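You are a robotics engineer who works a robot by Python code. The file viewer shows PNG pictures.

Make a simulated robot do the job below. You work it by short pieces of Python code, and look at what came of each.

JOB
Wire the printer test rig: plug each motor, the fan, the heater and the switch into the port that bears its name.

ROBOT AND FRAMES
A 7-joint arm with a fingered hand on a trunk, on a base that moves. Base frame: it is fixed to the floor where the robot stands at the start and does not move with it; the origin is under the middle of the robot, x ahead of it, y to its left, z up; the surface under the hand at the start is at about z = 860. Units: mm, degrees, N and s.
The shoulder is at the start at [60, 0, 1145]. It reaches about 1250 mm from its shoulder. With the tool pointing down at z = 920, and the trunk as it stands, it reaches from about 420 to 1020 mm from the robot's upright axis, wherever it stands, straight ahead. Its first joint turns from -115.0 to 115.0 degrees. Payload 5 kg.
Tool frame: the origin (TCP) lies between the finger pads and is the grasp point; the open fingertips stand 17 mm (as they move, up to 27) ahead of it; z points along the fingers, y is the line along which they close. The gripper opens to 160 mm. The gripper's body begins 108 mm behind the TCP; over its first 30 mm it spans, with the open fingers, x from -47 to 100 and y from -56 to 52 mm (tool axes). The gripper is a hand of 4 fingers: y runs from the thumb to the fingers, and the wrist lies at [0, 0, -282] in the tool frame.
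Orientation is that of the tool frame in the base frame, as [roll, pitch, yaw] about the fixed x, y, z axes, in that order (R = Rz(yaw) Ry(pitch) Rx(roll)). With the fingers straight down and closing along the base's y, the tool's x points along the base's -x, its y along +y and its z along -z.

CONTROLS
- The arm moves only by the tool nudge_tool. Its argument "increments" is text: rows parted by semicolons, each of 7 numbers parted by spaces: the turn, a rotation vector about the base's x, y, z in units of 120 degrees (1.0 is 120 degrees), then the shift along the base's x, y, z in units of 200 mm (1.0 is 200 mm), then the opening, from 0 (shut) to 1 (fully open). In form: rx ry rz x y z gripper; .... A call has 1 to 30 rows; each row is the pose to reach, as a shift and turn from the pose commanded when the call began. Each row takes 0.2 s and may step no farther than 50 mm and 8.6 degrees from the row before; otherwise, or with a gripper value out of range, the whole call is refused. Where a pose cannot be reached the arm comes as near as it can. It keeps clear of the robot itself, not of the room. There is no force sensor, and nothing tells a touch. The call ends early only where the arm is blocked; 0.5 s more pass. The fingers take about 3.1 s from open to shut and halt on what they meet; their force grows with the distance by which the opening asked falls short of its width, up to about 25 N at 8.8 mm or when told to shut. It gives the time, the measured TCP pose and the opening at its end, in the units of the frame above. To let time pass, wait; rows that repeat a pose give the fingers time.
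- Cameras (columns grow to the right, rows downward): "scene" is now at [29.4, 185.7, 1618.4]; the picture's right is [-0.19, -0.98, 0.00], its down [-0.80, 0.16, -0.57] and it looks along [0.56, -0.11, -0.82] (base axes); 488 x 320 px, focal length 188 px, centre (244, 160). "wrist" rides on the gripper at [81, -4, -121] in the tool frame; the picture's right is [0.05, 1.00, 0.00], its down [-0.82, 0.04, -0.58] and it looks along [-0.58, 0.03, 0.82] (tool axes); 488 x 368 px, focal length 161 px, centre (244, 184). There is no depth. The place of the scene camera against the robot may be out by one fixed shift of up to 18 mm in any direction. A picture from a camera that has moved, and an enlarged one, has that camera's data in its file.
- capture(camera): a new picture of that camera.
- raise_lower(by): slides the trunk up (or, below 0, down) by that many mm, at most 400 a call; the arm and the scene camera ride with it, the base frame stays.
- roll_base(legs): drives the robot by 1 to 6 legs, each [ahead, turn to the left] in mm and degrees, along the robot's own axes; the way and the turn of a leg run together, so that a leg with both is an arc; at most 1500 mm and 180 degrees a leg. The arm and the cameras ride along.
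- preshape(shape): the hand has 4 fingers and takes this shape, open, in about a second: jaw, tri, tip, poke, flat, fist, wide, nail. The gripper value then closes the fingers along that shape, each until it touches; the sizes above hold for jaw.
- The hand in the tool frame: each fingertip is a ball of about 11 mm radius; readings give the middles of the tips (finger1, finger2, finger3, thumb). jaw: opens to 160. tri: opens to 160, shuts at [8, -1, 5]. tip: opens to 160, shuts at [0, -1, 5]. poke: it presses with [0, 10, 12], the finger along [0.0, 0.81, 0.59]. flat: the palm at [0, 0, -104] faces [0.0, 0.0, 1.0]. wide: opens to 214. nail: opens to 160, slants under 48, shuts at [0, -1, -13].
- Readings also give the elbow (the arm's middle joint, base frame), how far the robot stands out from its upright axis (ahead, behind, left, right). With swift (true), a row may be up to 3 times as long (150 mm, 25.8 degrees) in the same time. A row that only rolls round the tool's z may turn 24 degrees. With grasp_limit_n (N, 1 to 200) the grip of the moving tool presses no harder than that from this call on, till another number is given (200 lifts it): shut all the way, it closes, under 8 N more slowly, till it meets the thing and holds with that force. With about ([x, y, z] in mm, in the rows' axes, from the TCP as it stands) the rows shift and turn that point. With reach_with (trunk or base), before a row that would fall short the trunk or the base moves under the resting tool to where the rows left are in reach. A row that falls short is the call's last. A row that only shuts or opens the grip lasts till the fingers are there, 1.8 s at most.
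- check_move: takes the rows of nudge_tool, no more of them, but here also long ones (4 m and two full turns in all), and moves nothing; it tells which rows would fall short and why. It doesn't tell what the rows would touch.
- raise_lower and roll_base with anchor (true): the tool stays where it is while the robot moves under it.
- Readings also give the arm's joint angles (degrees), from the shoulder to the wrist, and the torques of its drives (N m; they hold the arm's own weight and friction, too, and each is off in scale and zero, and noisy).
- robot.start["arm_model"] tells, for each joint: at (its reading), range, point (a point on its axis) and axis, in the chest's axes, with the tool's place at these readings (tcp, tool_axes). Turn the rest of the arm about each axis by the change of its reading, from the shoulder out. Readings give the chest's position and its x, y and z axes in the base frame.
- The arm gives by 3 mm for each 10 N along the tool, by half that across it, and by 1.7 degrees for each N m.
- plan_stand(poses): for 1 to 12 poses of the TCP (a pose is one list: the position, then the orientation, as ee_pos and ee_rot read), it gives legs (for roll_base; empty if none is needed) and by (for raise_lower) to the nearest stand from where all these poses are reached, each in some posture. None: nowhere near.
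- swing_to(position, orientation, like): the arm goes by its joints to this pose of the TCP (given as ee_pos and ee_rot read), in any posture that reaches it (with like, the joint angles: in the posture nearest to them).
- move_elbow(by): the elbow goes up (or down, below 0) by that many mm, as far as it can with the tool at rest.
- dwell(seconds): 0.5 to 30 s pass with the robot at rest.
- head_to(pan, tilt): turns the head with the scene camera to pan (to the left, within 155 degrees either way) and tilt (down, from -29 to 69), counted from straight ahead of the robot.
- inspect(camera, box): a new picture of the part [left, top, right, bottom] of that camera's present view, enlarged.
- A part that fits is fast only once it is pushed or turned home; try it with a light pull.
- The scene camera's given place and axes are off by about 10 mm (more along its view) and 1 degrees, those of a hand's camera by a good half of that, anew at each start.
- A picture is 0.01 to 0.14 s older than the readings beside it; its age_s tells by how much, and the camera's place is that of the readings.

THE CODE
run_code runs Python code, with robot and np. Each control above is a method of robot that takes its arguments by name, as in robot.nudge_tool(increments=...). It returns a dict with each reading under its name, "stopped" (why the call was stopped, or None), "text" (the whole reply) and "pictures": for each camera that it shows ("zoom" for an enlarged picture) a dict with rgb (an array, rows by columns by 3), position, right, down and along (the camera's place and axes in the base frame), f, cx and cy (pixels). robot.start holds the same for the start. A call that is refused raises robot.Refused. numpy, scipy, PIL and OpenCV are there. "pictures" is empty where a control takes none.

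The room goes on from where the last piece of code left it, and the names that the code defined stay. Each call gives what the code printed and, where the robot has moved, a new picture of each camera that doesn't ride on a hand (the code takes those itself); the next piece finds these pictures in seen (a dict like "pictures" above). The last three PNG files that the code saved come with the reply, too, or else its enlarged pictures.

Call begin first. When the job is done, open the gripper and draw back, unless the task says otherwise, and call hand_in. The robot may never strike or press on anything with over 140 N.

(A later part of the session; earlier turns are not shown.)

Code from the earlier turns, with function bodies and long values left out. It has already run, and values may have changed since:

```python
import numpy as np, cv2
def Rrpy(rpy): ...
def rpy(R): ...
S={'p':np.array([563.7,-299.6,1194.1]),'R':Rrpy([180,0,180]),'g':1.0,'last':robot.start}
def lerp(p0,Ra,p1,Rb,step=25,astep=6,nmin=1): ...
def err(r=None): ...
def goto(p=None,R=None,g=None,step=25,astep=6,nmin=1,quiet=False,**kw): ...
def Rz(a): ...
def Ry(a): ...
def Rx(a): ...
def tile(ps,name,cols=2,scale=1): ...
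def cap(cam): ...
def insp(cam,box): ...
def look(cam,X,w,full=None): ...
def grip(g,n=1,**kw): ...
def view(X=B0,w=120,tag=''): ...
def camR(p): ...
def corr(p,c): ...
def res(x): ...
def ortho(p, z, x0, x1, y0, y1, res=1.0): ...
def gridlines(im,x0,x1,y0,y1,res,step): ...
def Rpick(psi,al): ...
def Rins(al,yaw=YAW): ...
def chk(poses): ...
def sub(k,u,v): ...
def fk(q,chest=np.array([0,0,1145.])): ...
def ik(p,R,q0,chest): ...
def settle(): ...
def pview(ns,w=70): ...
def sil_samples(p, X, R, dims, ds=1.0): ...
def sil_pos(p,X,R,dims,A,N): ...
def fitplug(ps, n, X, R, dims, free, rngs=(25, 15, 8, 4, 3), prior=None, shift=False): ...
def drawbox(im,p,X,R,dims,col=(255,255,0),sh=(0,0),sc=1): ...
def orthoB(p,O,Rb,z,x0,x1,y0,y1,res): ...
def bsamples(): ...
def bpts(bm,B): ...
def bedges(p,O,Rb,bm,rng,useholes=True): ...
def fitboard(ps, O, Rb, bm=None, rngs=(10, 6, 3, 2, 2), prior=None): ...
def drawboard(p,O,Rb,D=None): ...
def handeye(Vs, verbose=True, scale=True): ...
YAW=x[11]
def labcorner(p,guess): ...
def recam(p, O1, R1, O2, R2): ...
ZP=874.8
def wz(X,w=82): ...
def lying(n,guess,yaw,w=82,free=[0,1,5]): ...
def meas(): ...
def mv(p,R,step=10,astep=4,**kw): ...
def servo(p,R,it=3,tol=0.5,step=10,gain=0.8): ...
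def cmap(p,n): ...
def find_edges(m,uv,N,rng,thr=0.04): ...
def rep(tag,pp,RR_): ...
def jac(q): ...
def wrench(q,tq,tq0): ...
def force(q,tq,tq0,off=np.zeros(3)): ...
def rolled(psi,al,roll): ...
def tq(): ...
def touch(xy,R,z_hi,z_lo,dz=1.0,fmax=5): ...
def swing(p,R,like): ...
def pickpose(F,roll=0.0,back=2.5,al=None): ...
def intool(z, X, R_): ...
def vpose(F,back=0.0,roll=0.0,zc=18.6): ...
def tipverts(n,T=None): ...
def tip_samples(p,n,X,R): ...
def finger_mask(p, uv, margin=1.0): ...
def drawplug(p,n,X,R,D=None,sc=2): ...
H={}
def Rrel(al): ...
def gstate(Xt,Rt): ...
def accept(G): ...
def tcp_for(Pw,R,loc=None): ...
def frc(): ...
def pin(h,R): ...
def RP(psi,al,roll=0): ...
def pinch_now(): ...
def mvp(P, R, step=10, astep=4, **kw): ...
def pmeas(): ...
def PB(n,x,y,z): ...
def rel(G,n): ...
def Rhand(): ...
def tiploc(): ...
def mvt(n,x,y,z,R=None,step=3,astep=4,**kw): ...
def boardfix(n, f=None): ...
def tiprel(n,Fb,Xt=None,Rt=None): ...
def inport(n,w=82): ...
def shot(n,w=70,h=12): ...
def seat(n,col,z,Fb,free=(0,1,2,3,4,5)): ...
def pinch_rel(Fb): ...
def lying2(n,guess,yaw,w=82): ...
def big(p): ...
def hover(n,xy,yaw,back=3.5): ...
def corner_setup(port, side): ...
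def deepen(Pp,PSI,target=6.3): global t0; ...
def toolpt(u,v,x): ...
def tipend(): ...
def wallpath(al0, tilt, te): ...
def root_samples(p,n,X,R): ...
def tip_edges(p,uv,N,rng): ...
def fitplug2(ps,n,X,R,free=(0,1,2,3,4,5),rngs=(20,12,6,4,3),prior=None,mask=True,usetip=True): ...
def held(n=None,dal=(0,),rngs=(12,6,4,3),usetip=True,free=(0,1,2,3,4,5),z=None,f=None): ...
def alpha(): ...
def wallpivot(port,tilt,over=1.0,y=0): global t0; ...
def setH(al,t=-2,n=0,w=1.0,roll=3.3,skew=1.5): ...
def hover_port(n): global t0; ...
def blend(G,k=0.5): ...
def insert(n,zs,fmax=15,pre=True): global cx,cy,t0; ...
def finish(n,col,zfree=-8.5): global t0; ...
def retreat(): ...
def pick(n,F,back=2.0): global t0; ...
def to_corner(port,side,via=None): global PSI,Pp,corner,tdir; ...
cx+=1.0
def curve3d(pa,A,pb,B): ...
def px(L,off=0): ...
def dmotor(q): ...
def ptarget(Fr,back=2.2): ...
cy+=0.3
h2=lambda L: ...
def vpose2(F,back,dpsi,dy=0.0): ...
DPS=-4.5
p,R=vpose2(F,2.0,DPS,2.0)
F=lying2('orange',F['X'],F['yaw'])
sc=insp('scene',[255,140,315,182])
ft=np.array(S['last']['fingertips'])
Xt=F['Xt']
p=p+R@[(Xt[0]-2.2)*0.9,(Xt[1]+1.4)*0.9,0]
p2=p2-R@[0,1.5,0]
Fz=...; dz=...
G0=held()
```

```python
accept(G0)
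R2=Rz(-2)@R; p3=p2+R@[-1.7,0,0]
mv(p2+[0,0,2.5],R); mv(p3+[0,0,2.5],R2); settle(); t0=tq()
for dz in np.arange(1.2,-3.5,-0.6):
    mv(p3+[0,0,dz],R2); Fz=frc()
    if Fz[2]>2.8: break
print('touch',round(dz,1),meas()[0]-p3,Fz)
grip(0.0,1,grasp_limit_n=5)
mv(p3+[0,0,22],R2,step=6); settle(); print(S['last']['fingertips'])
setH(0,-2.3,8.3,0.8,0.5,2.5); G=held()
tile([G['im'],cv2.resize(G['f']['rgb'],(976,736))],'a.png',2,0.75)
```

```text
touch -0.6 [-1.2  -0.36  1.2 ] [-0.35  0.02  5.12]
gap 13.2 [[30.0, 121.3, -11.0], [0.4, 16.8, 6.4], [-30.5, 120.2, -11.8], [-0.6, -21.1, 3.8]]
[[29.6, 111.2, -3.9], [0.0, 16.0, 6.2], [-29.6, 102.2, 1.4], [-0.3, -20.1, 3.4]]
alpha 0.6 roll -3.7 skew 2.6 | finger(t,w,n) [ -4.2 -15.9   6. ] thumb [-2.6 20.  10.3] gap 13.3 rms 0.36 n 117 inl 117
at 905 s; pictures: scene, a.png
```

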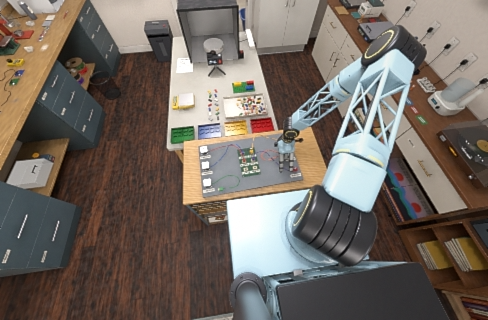

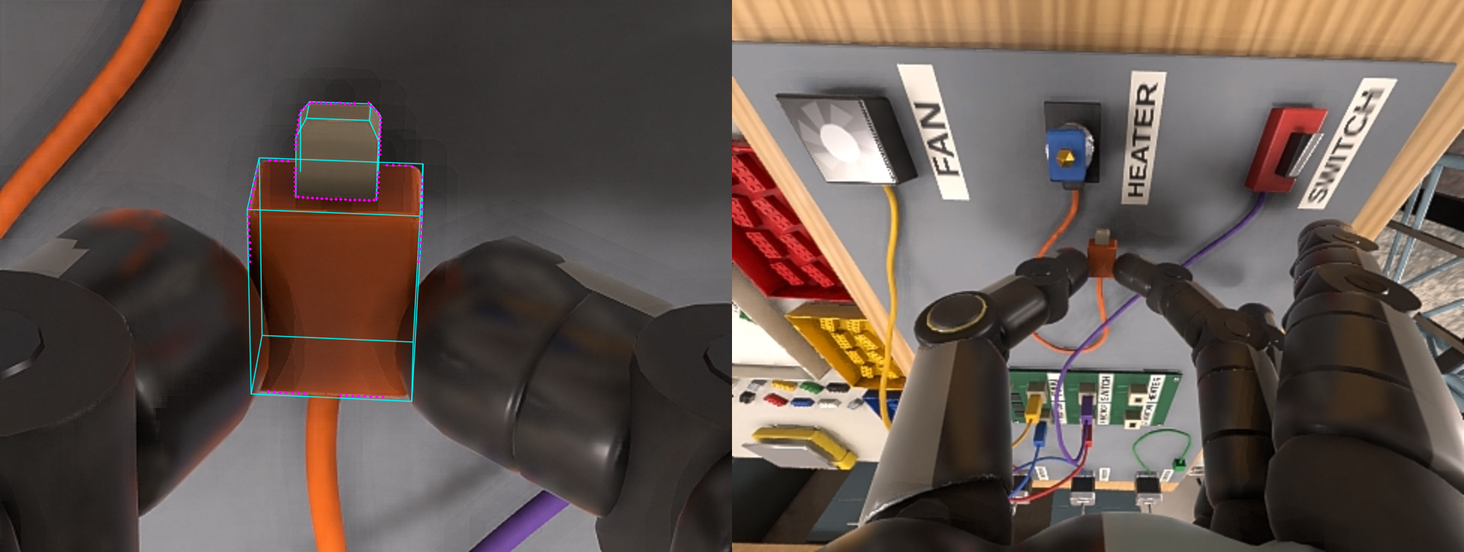

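```python
accept(G); ims=[]; sc=[]
for P_,psi in [((595,-120,925),80),((620,-145,960),58),((625,-155,992),30)]:
    mvp(P_,RP(psi,0),step=8,astep=3); settle(); G=held(); ims.append(G['f']['rgb']); sc.append(insp('scene',[240,125,320,182])['rgb'])
    if S['last']['finger_gap']<6: print('LOST'); break
tile(ims,'a.png',3,1.0); tile(sc,'b.png',2,1.5)
```

```text
alpha 0.6 roll -4.0 skew 2.5 | finger(t,w,n) [ -4.1 -15.9   6.1] thumb [-2.5 19.9 10.6] gap 13.3 rms 0.39 n 117 inl 114
alpha 0.5 roll 1.2 skew 2.0 | finger(t,w,n) [ -4.  -16.9   7.9] thumb [-2.7 20.6  9.1] gap 12.6 rms 0.39 n 121 inl 112
alpha 0.4 roll -3.9 skew 4.7 | finger(t,w,n) [ -4.5 -14.9   6.8] thumb [-1.5 20.5 11.2] gap 12.9 rms 0.59 n 101 inl 87
at 912 s; pictures: scene, a.png, b.png
```

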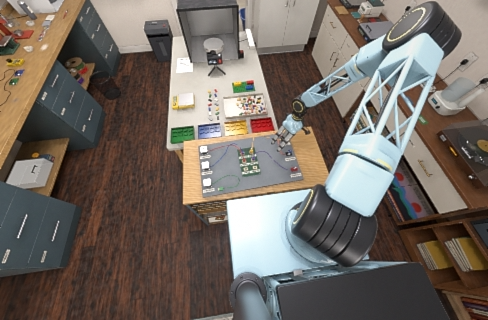

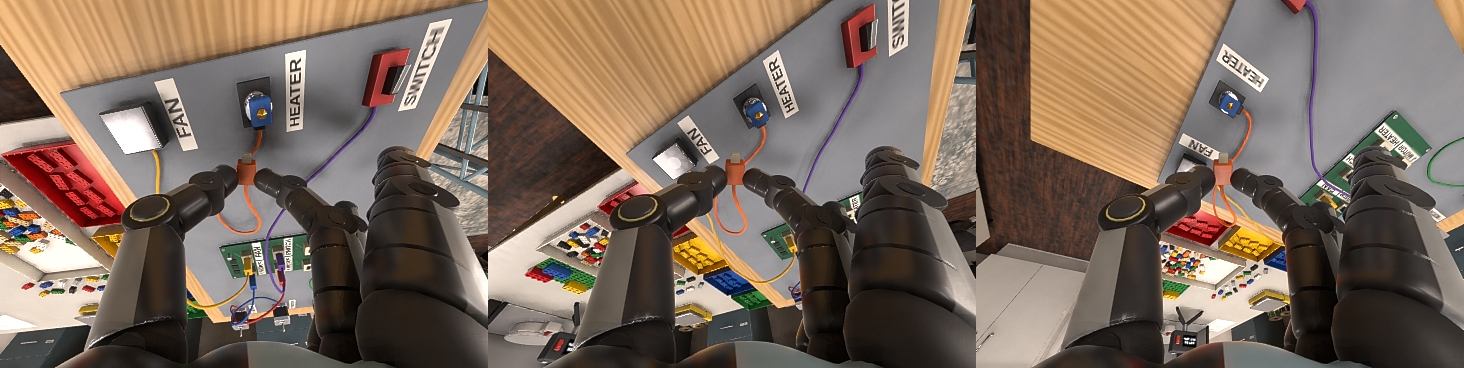

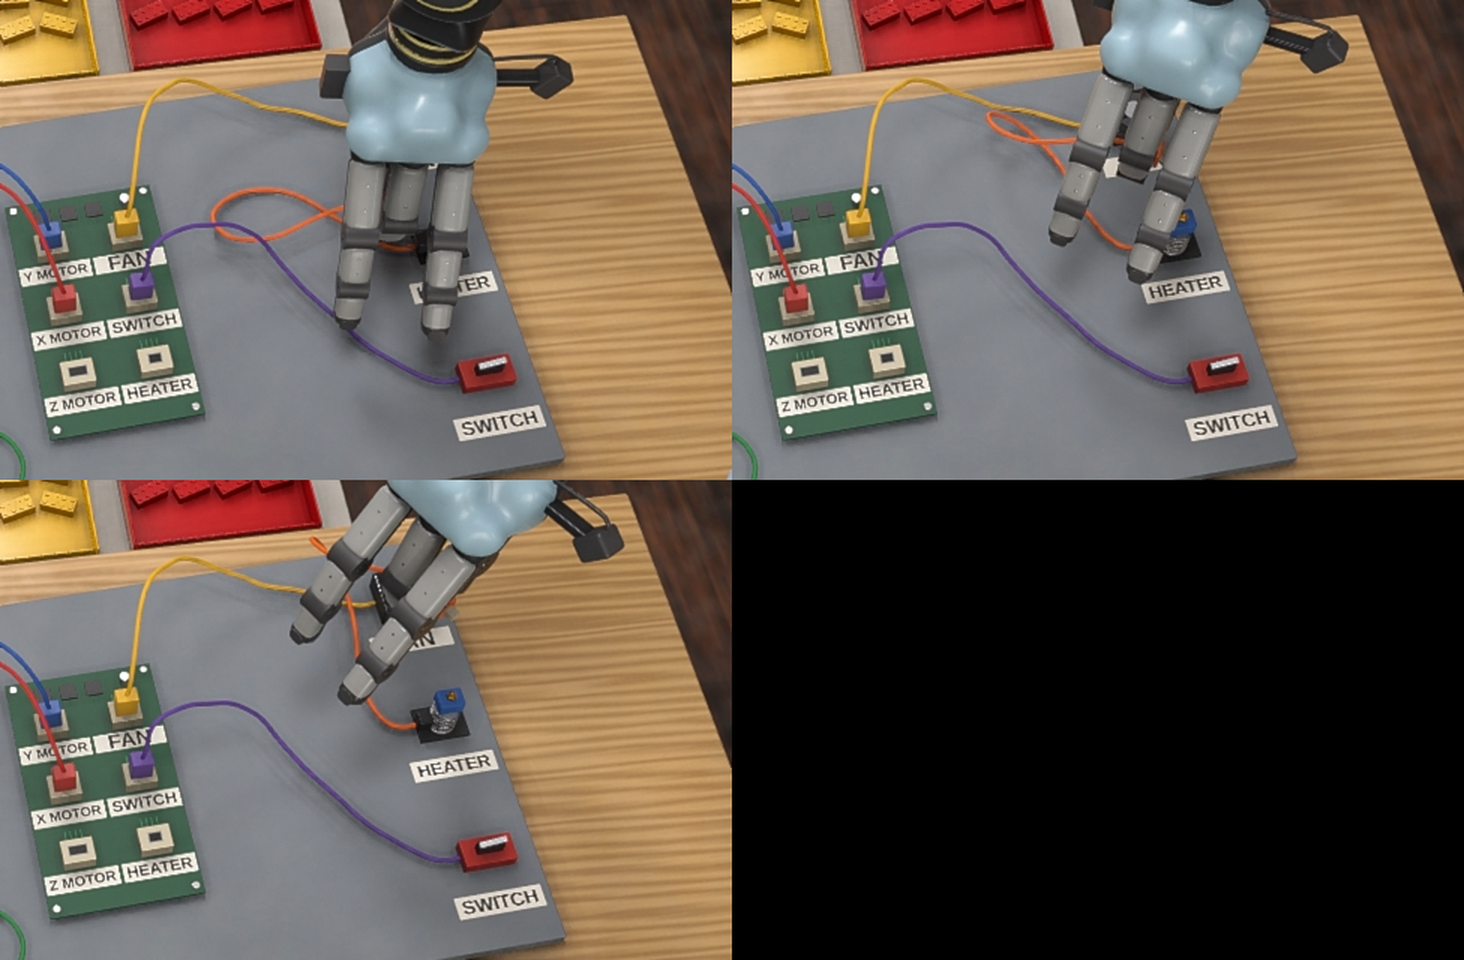

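```python
ims=[]; sc=[]; gi=[]
for P_,psi in [((575,-110,1003),5),((520,-35,1003),-22)]:
    mvp(P_,RP(psi,0),step=8,astep=3); settle(); G=held(); ims.append(G['f']['rgb']); gi.append(G['im']); sc.append(insp('scene',[240,125,320,182])['rgb'])
    if S['last']['finger_gap']<6: print('LOST'); break
tile(ims,'a.png',2,1.5); tile(sc,'b.png',2,1.5); tile(gi,'c.png',2,0.6)
```

```text
alpha 0.9 roll 1.2 skew 2.0 | finger(t,w,n) [ -3.7 -15.2   8.2] thumb [-2.5 20.5  9.4] gap 13.1 rms 0.43 n 114 inl 97
alpha 0.3 roll 0.9 skew 1.9 | finger(t,w,n) [ -3.7 -15.3   8.2] thumb [-2.5 20.4  9.6] gap 13.1 rms 0.32 n 118 inl 109
at 919 s; pictures: scene, a.png, b.png, c.png
```

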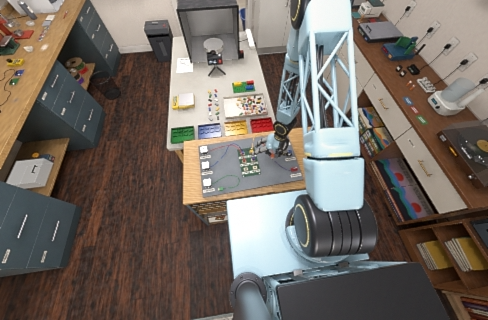

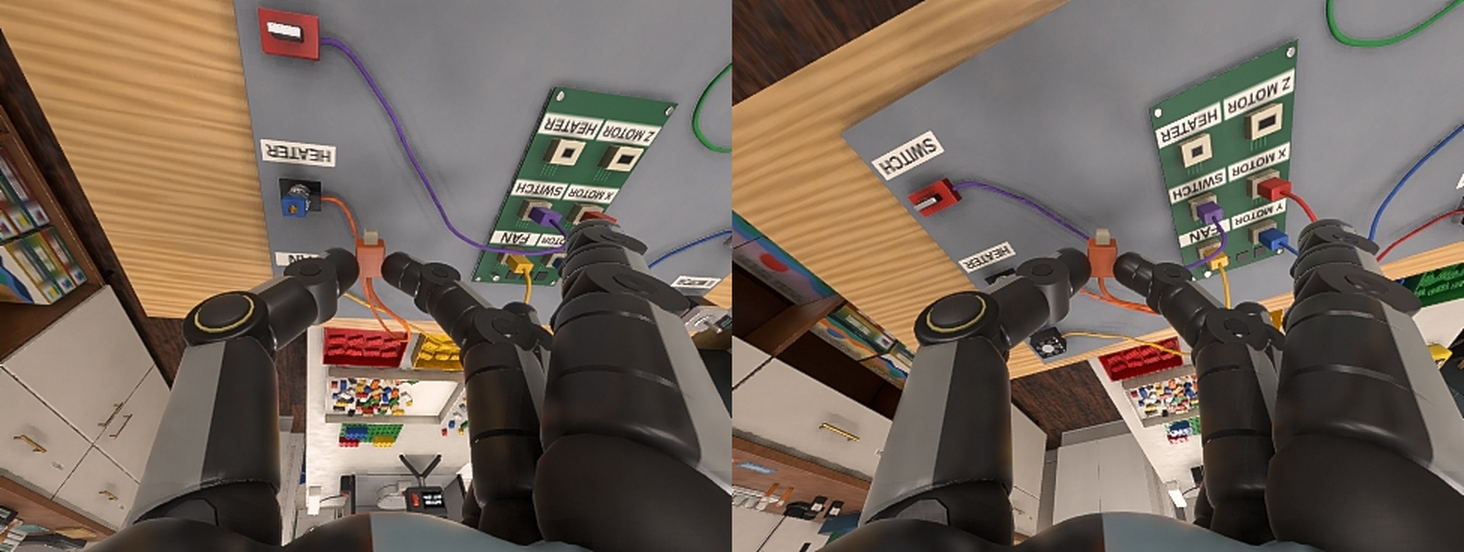

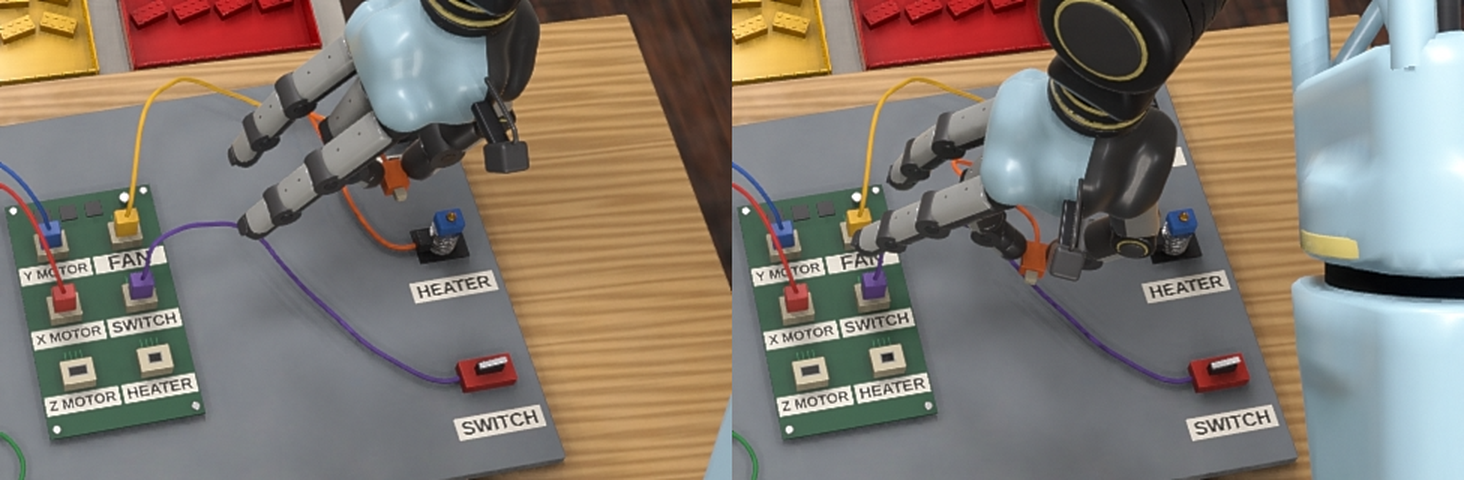

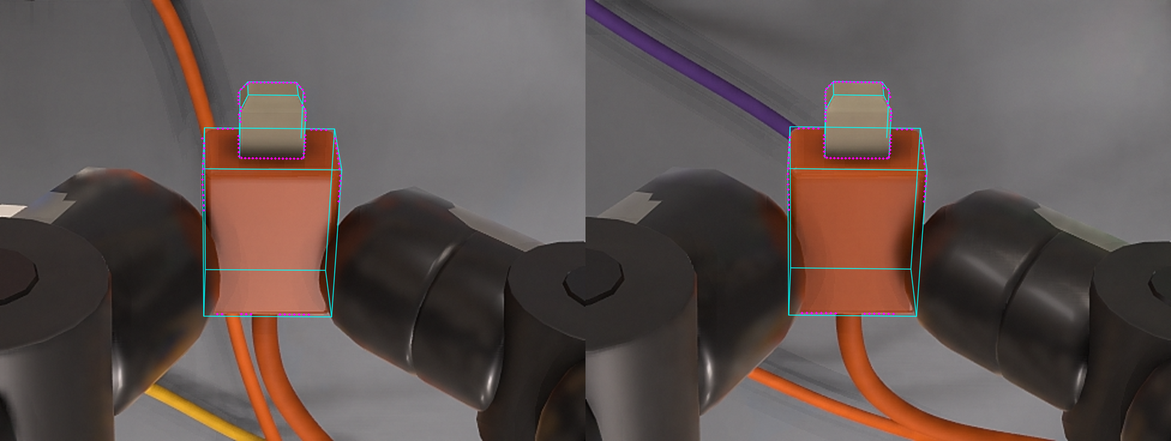

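```python
accept(G); ims=[]; sc=[]
PSI,tdir,corner,Pp=corner_setup('H',1); print(PSI,Pp)
for P_,psi in [((488,35,1003),-38),(Pp+[0,0,100],PSI),(Pp+[0,0,60],PSI),(Pp+[0,0,34],PSI)]:
    mvp(P_,RP(psi,0),step=8,astep=3); settle(); f=cap('wrist'); ims.append(f['rgb']); sc.append(insp('scene',[220,125,300,182])['rgb'])
    if S['last']['finger_gap']<6: print('LOST'); break
G=held(); ft=np.array(S['last']['fingertips']); print([(S['p']+S['R']@q).round(1) for q in ft])
tile(ims[1:]+[cv2.resize(G['im'],(488,368))],'a.png',2,1.5); tile(sc,'b.png',2,1.5)
```

```text
-42.42622196803703 [495.48  74.89 892.96]
alpha 1.1 roll -4.6 skew 2.4 | finger(t,w,n) [ -4.2 -14.6   6.3] thumb [-2.7 20.5 11.1] gap 12.5 rms 0.30 n 102 inl 91
[array([548. , 176.2, 942.1]), array([504.9,  85.6, 927. ]), array([585. , 128.6, 936.4]), array([481.1,  59.3, 926.3])]
at 928 s; pictures: scene, a.png, b.png
```

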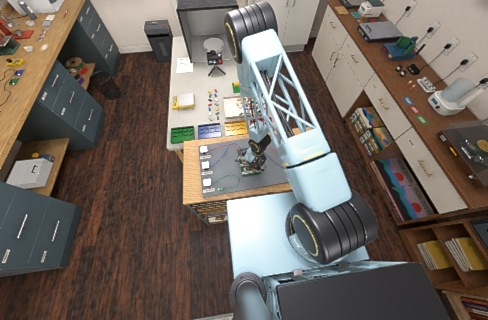

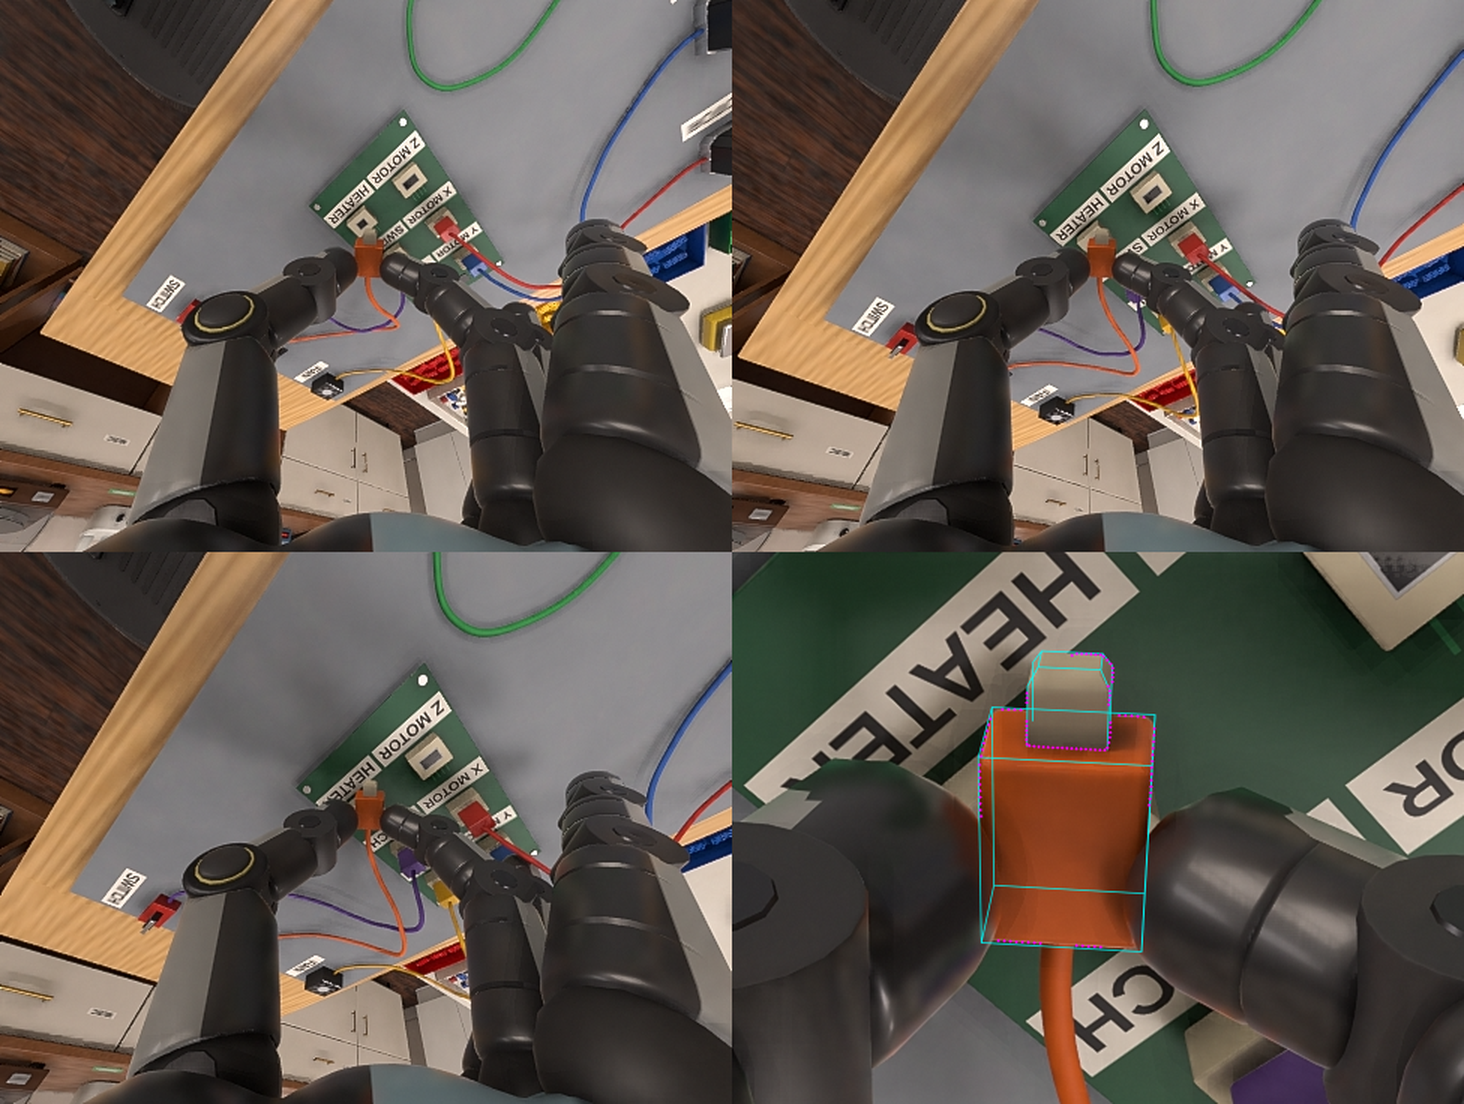

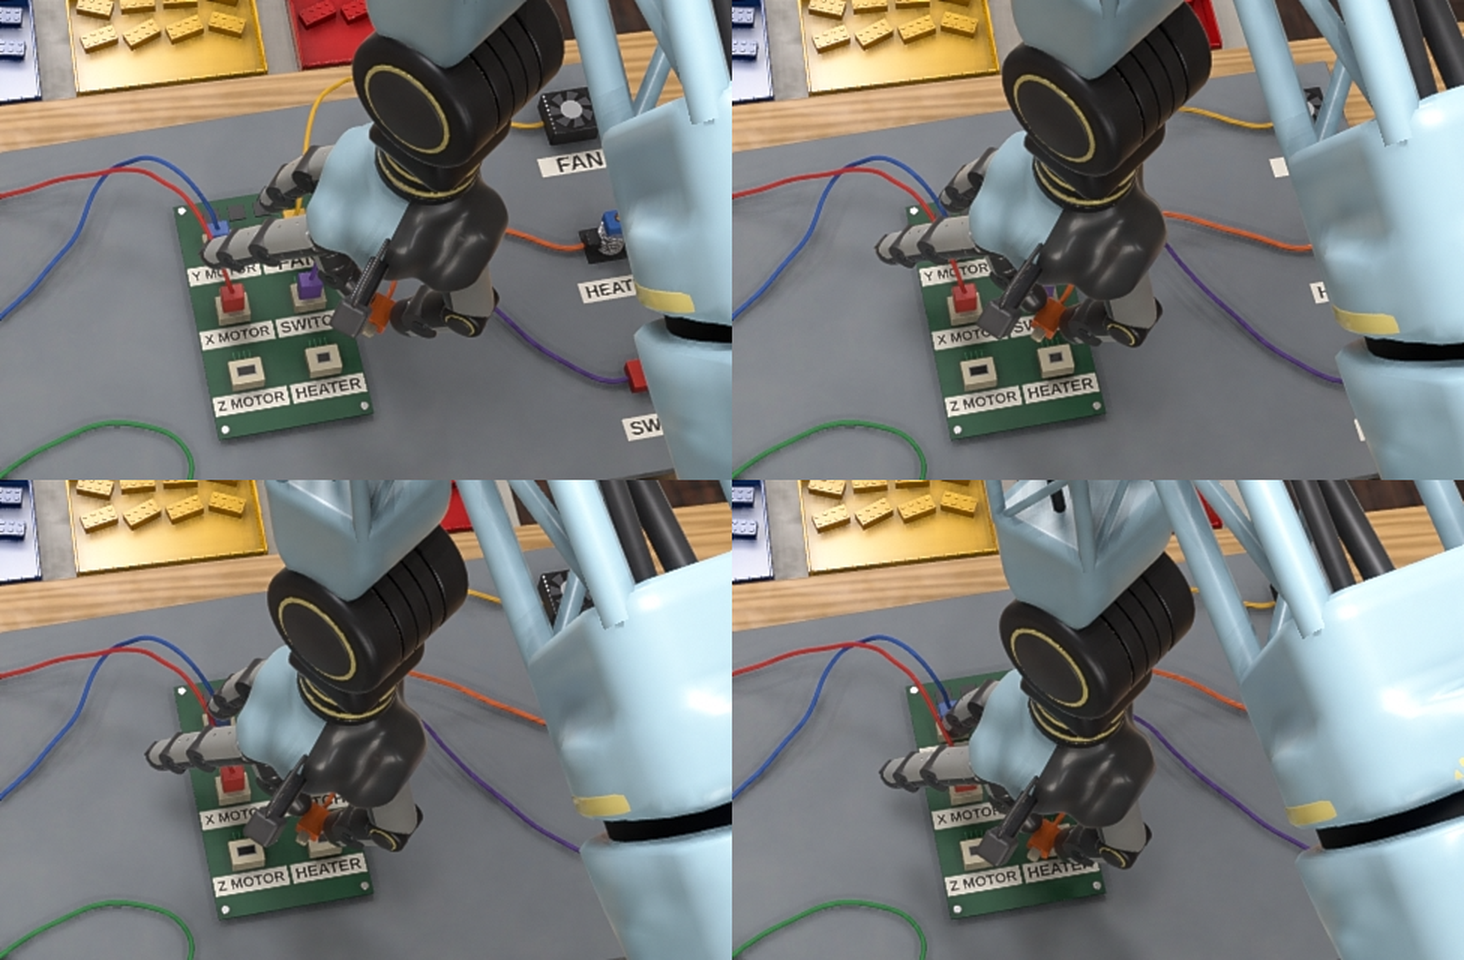

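```python
mvp(Pp+[0,0,21],RP(PSI,0),step=5); settle(); G=held(); d_=G['R'].T@(G['X']-corner); print(d_,rpy(G['R'])); im0=G['im']
Pp=Pp-0.6*d_[1]*G['R'][:,1]*[1,1,0]
setH(0,-3.0,0.5,0,3.3,1.5); G=deepen(Pp,PSI,target=6.3)
tile([im0,G['im']],'a.png',2,0.75); tile([G['f']['rgb']],'b.png',1,2)
```

```text
alpha 1.1 roll -4.7 skew 2.2 | finger(t,w,n) [ -4.2 -14.7   6.1] thumb [-2.9 20.4 11. ] gap 12.5 rms 0.27 n 102 inl 96
[ 0.01  0.38 13.86] [ -7.87   1.15 139.91]
[[15.   14.   13.   12.   11.   10.    9.    8.    7.    6.    5.    4.    3.  ]
 [14.96 14.26 13.46 11.66 13.86 11.26 11.16 10.76  8.66  8.26  6.66  6.16  5.76]
 [-0.87 -0.03  3.98  2.4   5.6   6.95  7.04  8.64  7.8   8.06  8.48  7.75  8.07]
 [12.5  13.6  13.7  14.   14.4  14.7  14.7  14.8  15.5  15.5  15.3  15.3  15.3 ]]
alpha 1.3 roll 3.4 skew 1.2 | finger(t,w,n) [ -4.1 -14.7   0.2] thumb [-3.4 20.2  0.1] gap 15.3 rms 0.50 n 106 inl 98
at 937 s; pictures: scene, a.png, b.png
```

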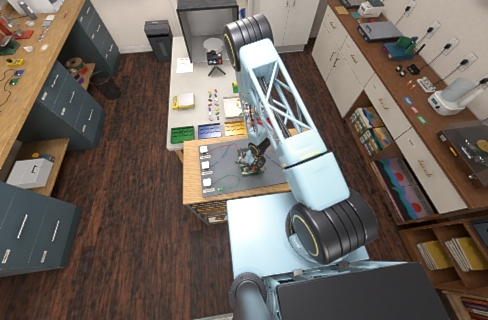

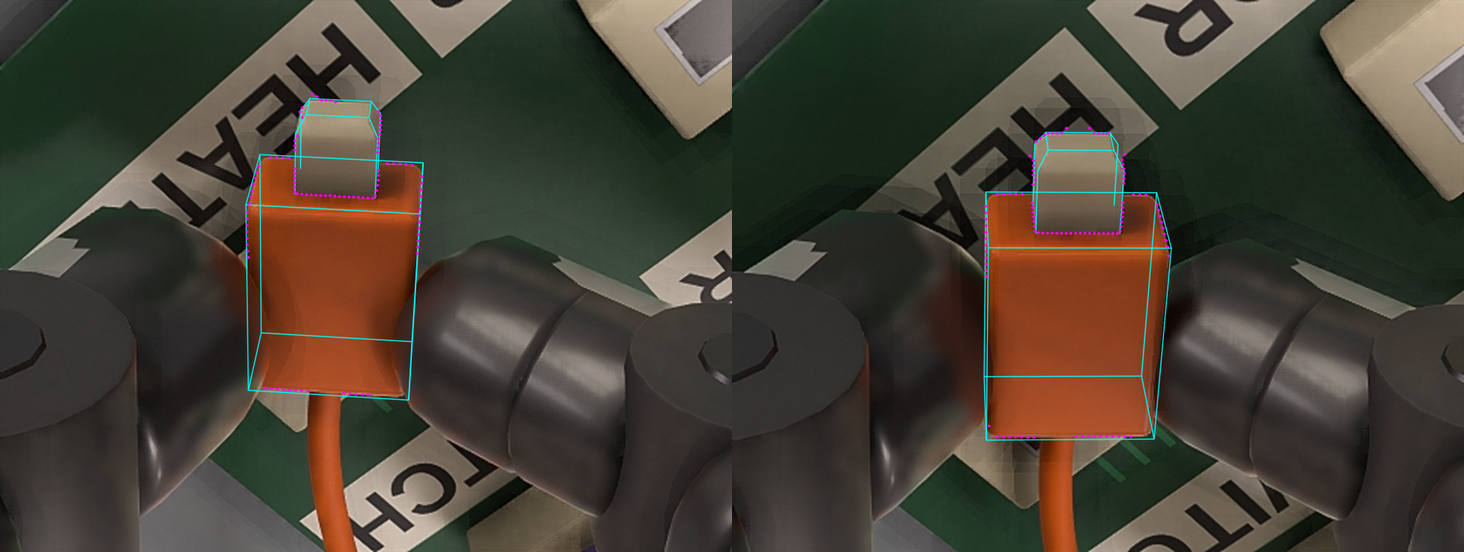

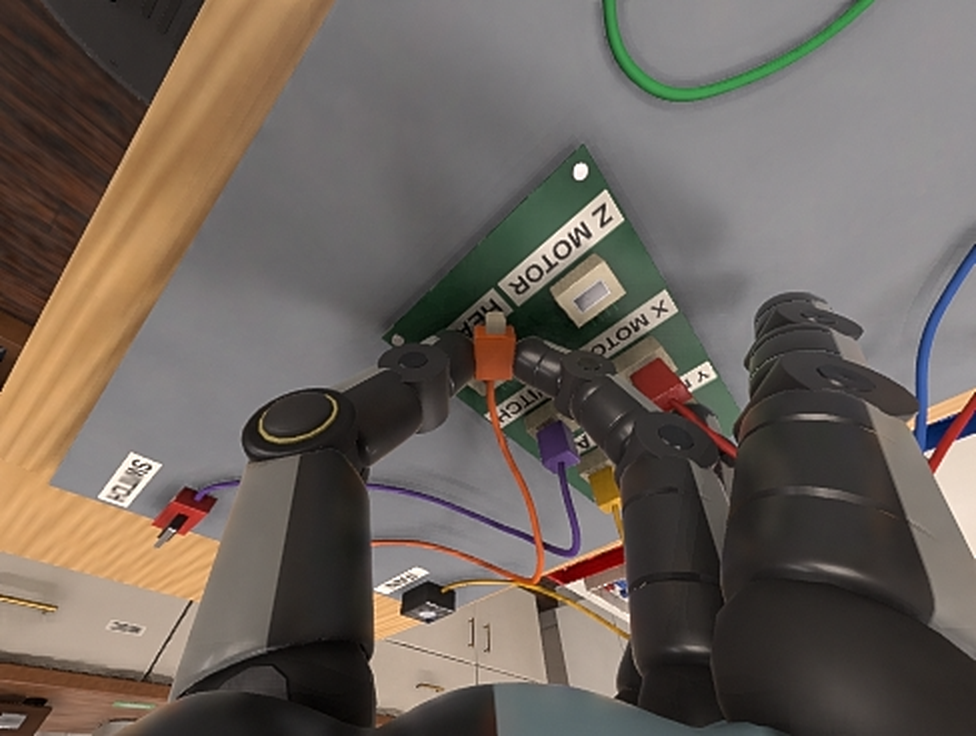

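```python
accept(G); mvp(Pp+[0,0,30],RP(PSI,0),step=6); mvp(Pp+[0,0,100],RP(PSI,0),step=10)
mvp((485,30,990),RP(YAW,-5),step=10,astep=4); mvp((487,3,930),RP(YAW,-38),step=8,astep=4); settle()
G=held(dal=(-6,0,6)); sc=insp('scene',[220,125,300,182])
tile([G['im'],cv2.resize(G['f']['rgb'],(976,736))],'a.png',2,0.75); tile([sc['rgb']],'b.png',1,2)
```

```text
alpha 0.2 roll 2.8 skew 0.9 | finger(t,w,n) [ -3.9 -14.7   1.4] thumb [-3.4 20.4  1.7] gap 14.9 rms 0.43 n 116 inl 102
at 946 s; pictures: scene, a.png, b.png
```

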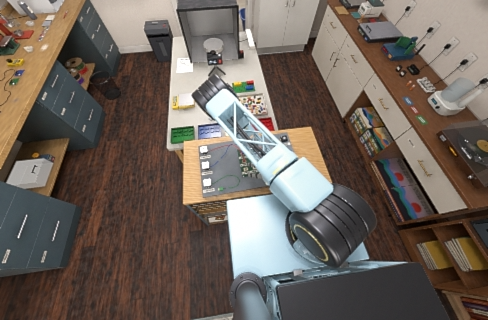

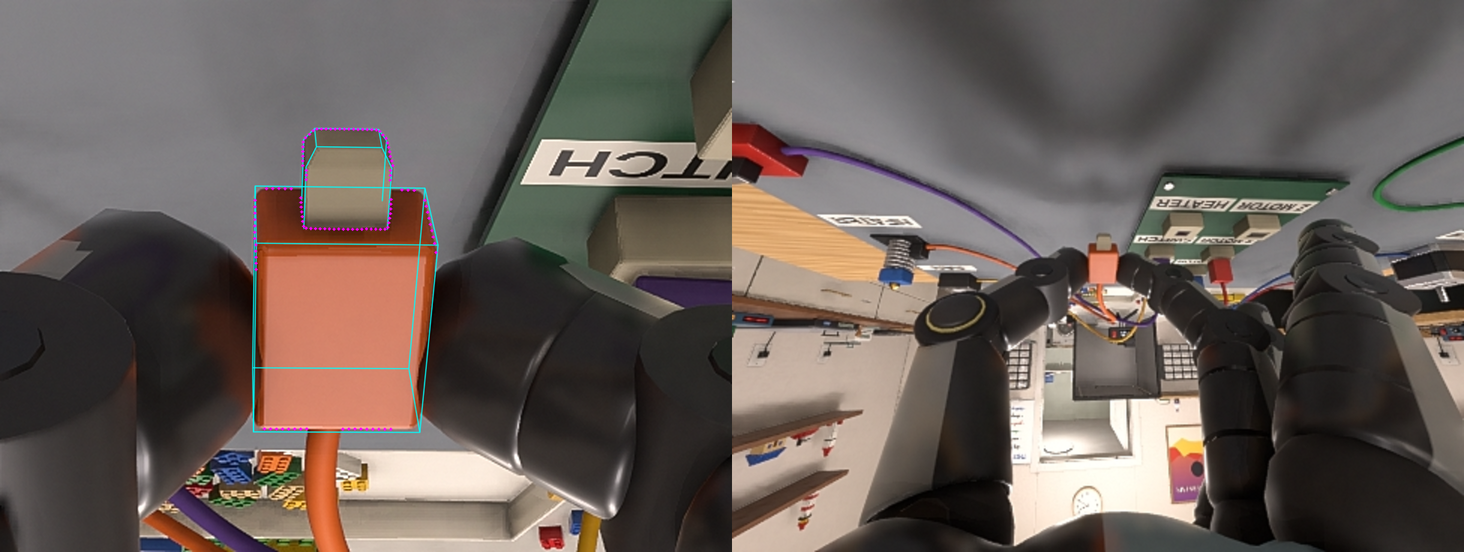

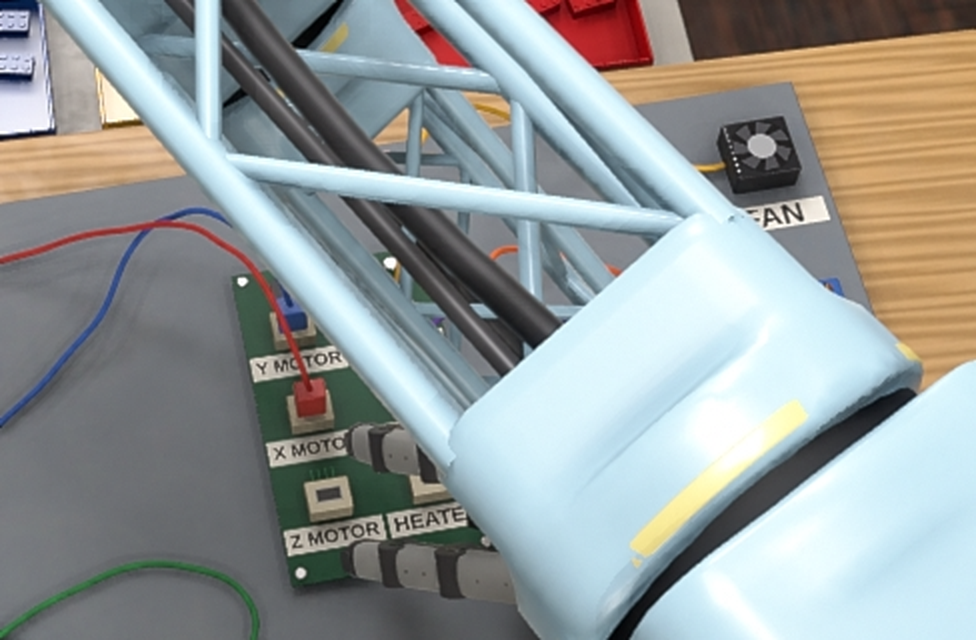

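```python
accept(G)
mvp(PB('H',0,-25,36),RP(YAW,-42),step=8); mvp(PB('H',6,-2,34),RP(YAW,-42),step=8)
im=wallpivot('H',42,over=1.3)
mvp(PB('H',0,-10,36),RP(YAW,-42),step=8); mvp((487,3,930),RP(YAW,-40),step=8); settle()
setH(42,-3.5,1.5,1.5,2.8,1.0); G=held(dal=(-8,-4,0,4))
tile([cv2.resize(im['rgb'],(976,736)),G['im']],'a.png',2,0.75); tile([G['f']['rgb']],'b.png',1,2)
```

```text
te [22.54 -0.42 -1.58]
[[47.79 42.48 37.17 31.86 26.55 21.24 15.93 10.62  5.31  0.  ]
 [26.98 25.53 23.95 22.25 20.54 18.82 17.02 15.16 13.25 11.32]
 [11.33 12.84 14.2  15.42 14.64 15.54 16.27 16.83 17.22 17.44]]
[[ 0.84  1.31  1.51  2.38  1.79  1.64  1.23  0.95  1.39  1.49]
 [ 0.02  0.23  0.28  0.13 -0.18 -0.28  0.07 -0.08  0.13 -0.3 ]
 [ 0.62 -0.44 -0.64 -0.35 -0.23 -0.85 -0.38 -0.07 -0.24 -0.38]]
alpha 40.2 roll 2.3 skew 2.2 | finger(t,w,n) [ -3.5 -14.9   1.4] thumb [-3.4 20.2  1.5] gap 14.6 rms 0.18 n 99 inl 86
at 964 s; pictures: scene, a.png, b.png
```

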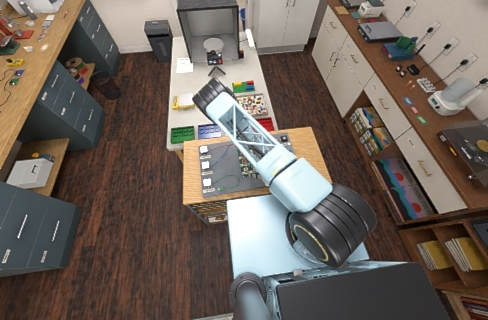

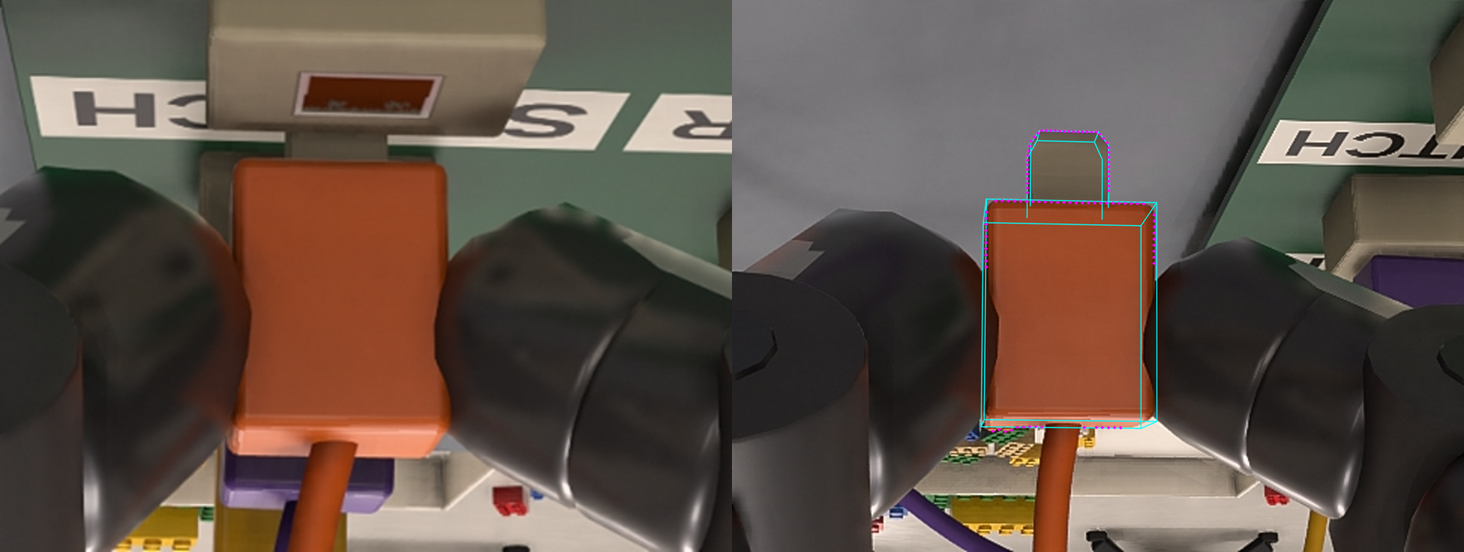

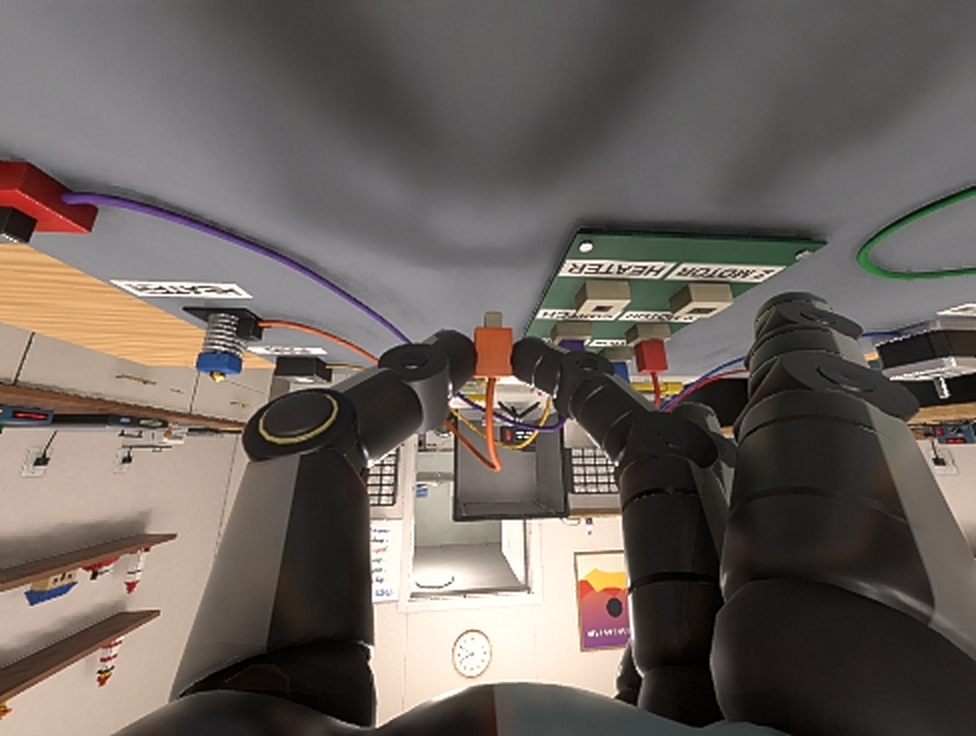

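```python
accept(G)
mvp(PB('H',0,-25,36),RP(YAW,-31),step=8); mvp(PB('H',6,-2,34),RP(YAW,-31),step=8)
im=wallpivot('H',31,over=1.0)
mvp(PB('H',0,-10,36),RP(YAW,-35),step=8); mvp((487,3,930),RP(YAW,-40),step=8); settle()
setH(49,-3.5,1.5,2.0,2.3,2.2); G=held(dal=(-8,-4,0,4)); im1=G['im']
grip(0.03,2,grasp_limit_n=14); robot.dwell(seconds=1.0); settle(); accept(G); G=held(dal=(-3,0,3))
tile([im1,G['im']],'a.png',2,0.75); tile([im['rgb']],'b.png',1,1.5)
```

```text
te [22.34 -0.19 -1.48]
[[18.78 12.52  6.26  0.  ]
 [18.03 15.89 13.68 11.42]
 [15.68 16.44 16.97 17.24]]
[[ 0.23  1.15  1.13  1.45]
 [-0.12 -0.07  0.49 -0.21]
 [ 0.2  -0.87 -0.06 -0.4 ]]
alpha 51.7 roll 1.3 skew 1.9 | finger(t,w,n) [ -3.3 -14.9   2.1] thumb [-3.8 18.9  2.5] gap 13.9 rms 0.22 n 82 inl 75
gap 12.5 [[30.6, 103.0, 0.8], [-0.3, 13.8, 5.4], [-30.2, 95.1, 3.9], [-0.3, -18.3, 2.9]]
alpha 51.6 roll 2.2 skew 3.2 | finger(t,w,n) [ -3.4 -12.9   2.1] thumb [-3.2 19.3  2.1] gap 12.5 rms 0.20 n 78 inl 69
at 981 s; pictures: scene, a.png, b.png
```

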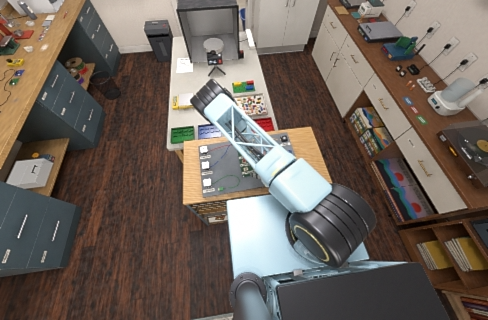

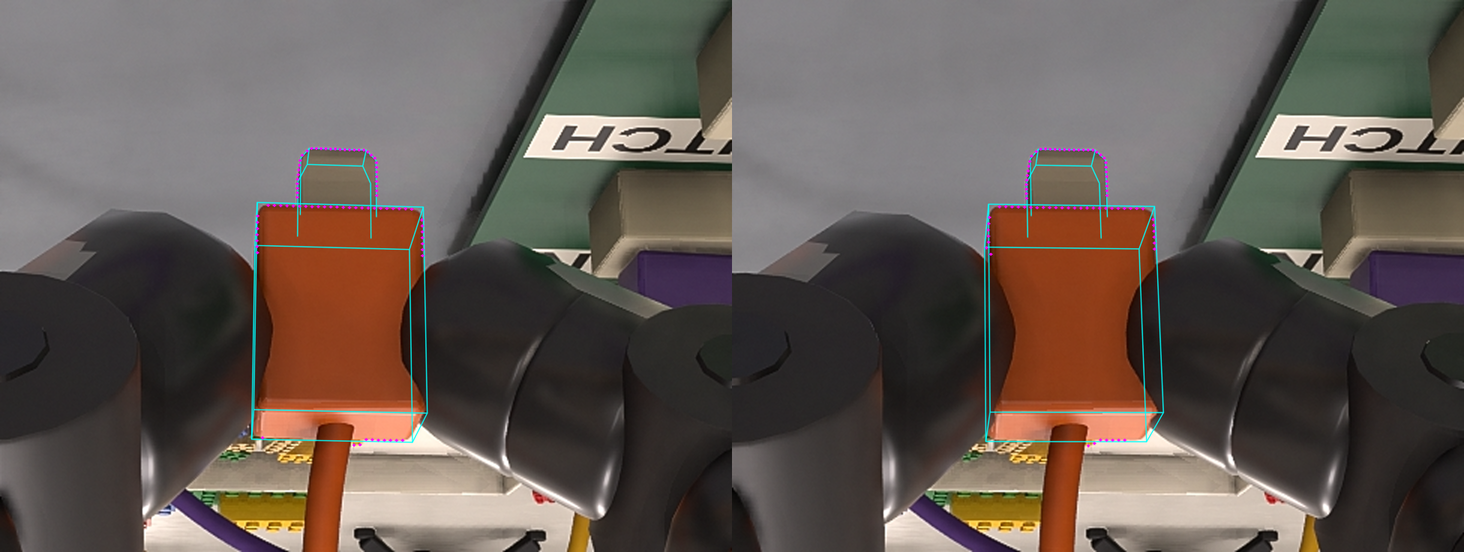

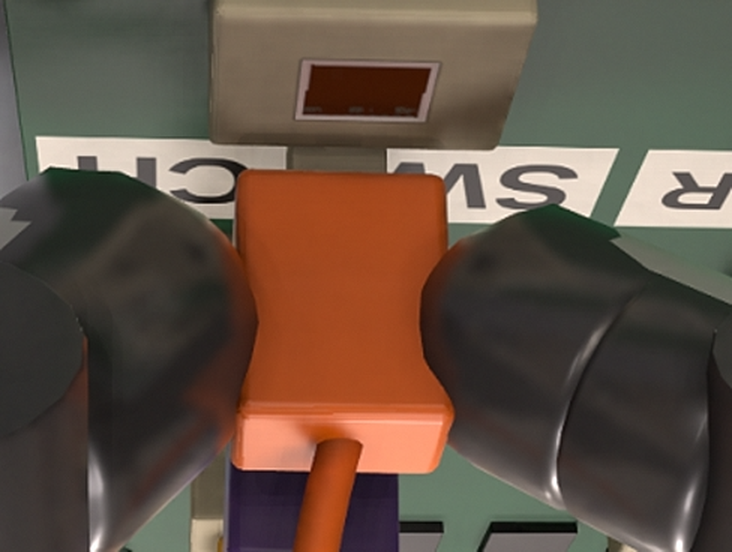

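```python
accept(G)
G,Fb,e,e2=hover_port('H'); print(e,e2)
ft=np.array(S['last']['fingertips']); print([(S['p']+S['R']@q).round(1) for q in ft], pinch_now())
im0=G['im']
ims=insert('H',(0,-2,-4,-6),fmax=10); print(cx,cy)
tile([cv2.resize(im0,(488,368))]+[i['rgb'] if isinstance(i,dict) else i for i in ims],'a.png',3,1.0)
```

```text
alpha 60.1 roll -0.1 skew 2.6 | finger(t,w,n) [ -4.  -12.8   1.8] thumb [-4.2 19.4  2.9] gap 12.5 rms 0.09 n 52 inl 51
  tip vs hole [-1.52 -1.32  6.85] lean x -0.1 y 0.2 yaw -0.1 | port shift [0.52 0.16 0.51] rms 0.19 n 124
  tip vs hole [ 1.99 -0.78  6.66] lean x 8.3 y 1.0 yaw 1.7 | port shift [0.52 0.16 0.51] rms 0.19 n 124
[-1.52 -1.32  6.85] [ 1.99 -0.78  6.66]
[array([469.5, 158. , 909.4]), array([500.8,  78.4, 922.7]), array([516.6, 160.1, 946.9]), array([502. ,  46.2, 922.9])] [501.42  64.93 922.18]
  tip vs hole [-1.61 -1.97  2.1 ] lean x -0.1 y 0.2 yaw -0.1 | port shift [ 1.76  0.19 -0.98] rms 0.24 n 79
  tip vs hole [-1.51 -0.76  2.04] lean x -0.2 y 0.1 yaw -0.2 | port shift [-0.24 -0.29  0.21] rms 0.19 n 80
F [-0.01  0.03  0.25] gap 12.4 [ -0.3  13.8   5.4  -0.3 -18.3   2.9]
0 F [-0.5  -0.61  0.04] gap 12.4 [ -0.3  13.8   5.4  -0.3 -18.3   2.9]
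-2 F [-1.03 -2.15  1.27] gap 12.4 [ -0.3  13.8   5.4  -0.3 -18.3   2.9]
-4 F [-1.12 -1.35  4.18] gap 12.5 [ -0.3  13.8   5.4  -0.3 -18.3   2.9]
-6 F [-0.85 -1.13  6.97] gap 12.5 [ -0.3  13.8   5.4  -0.3 -18.3   2.9]
1.9068934848129016 1.908398790439875
at 993 s; pictures: scene, a.png
```

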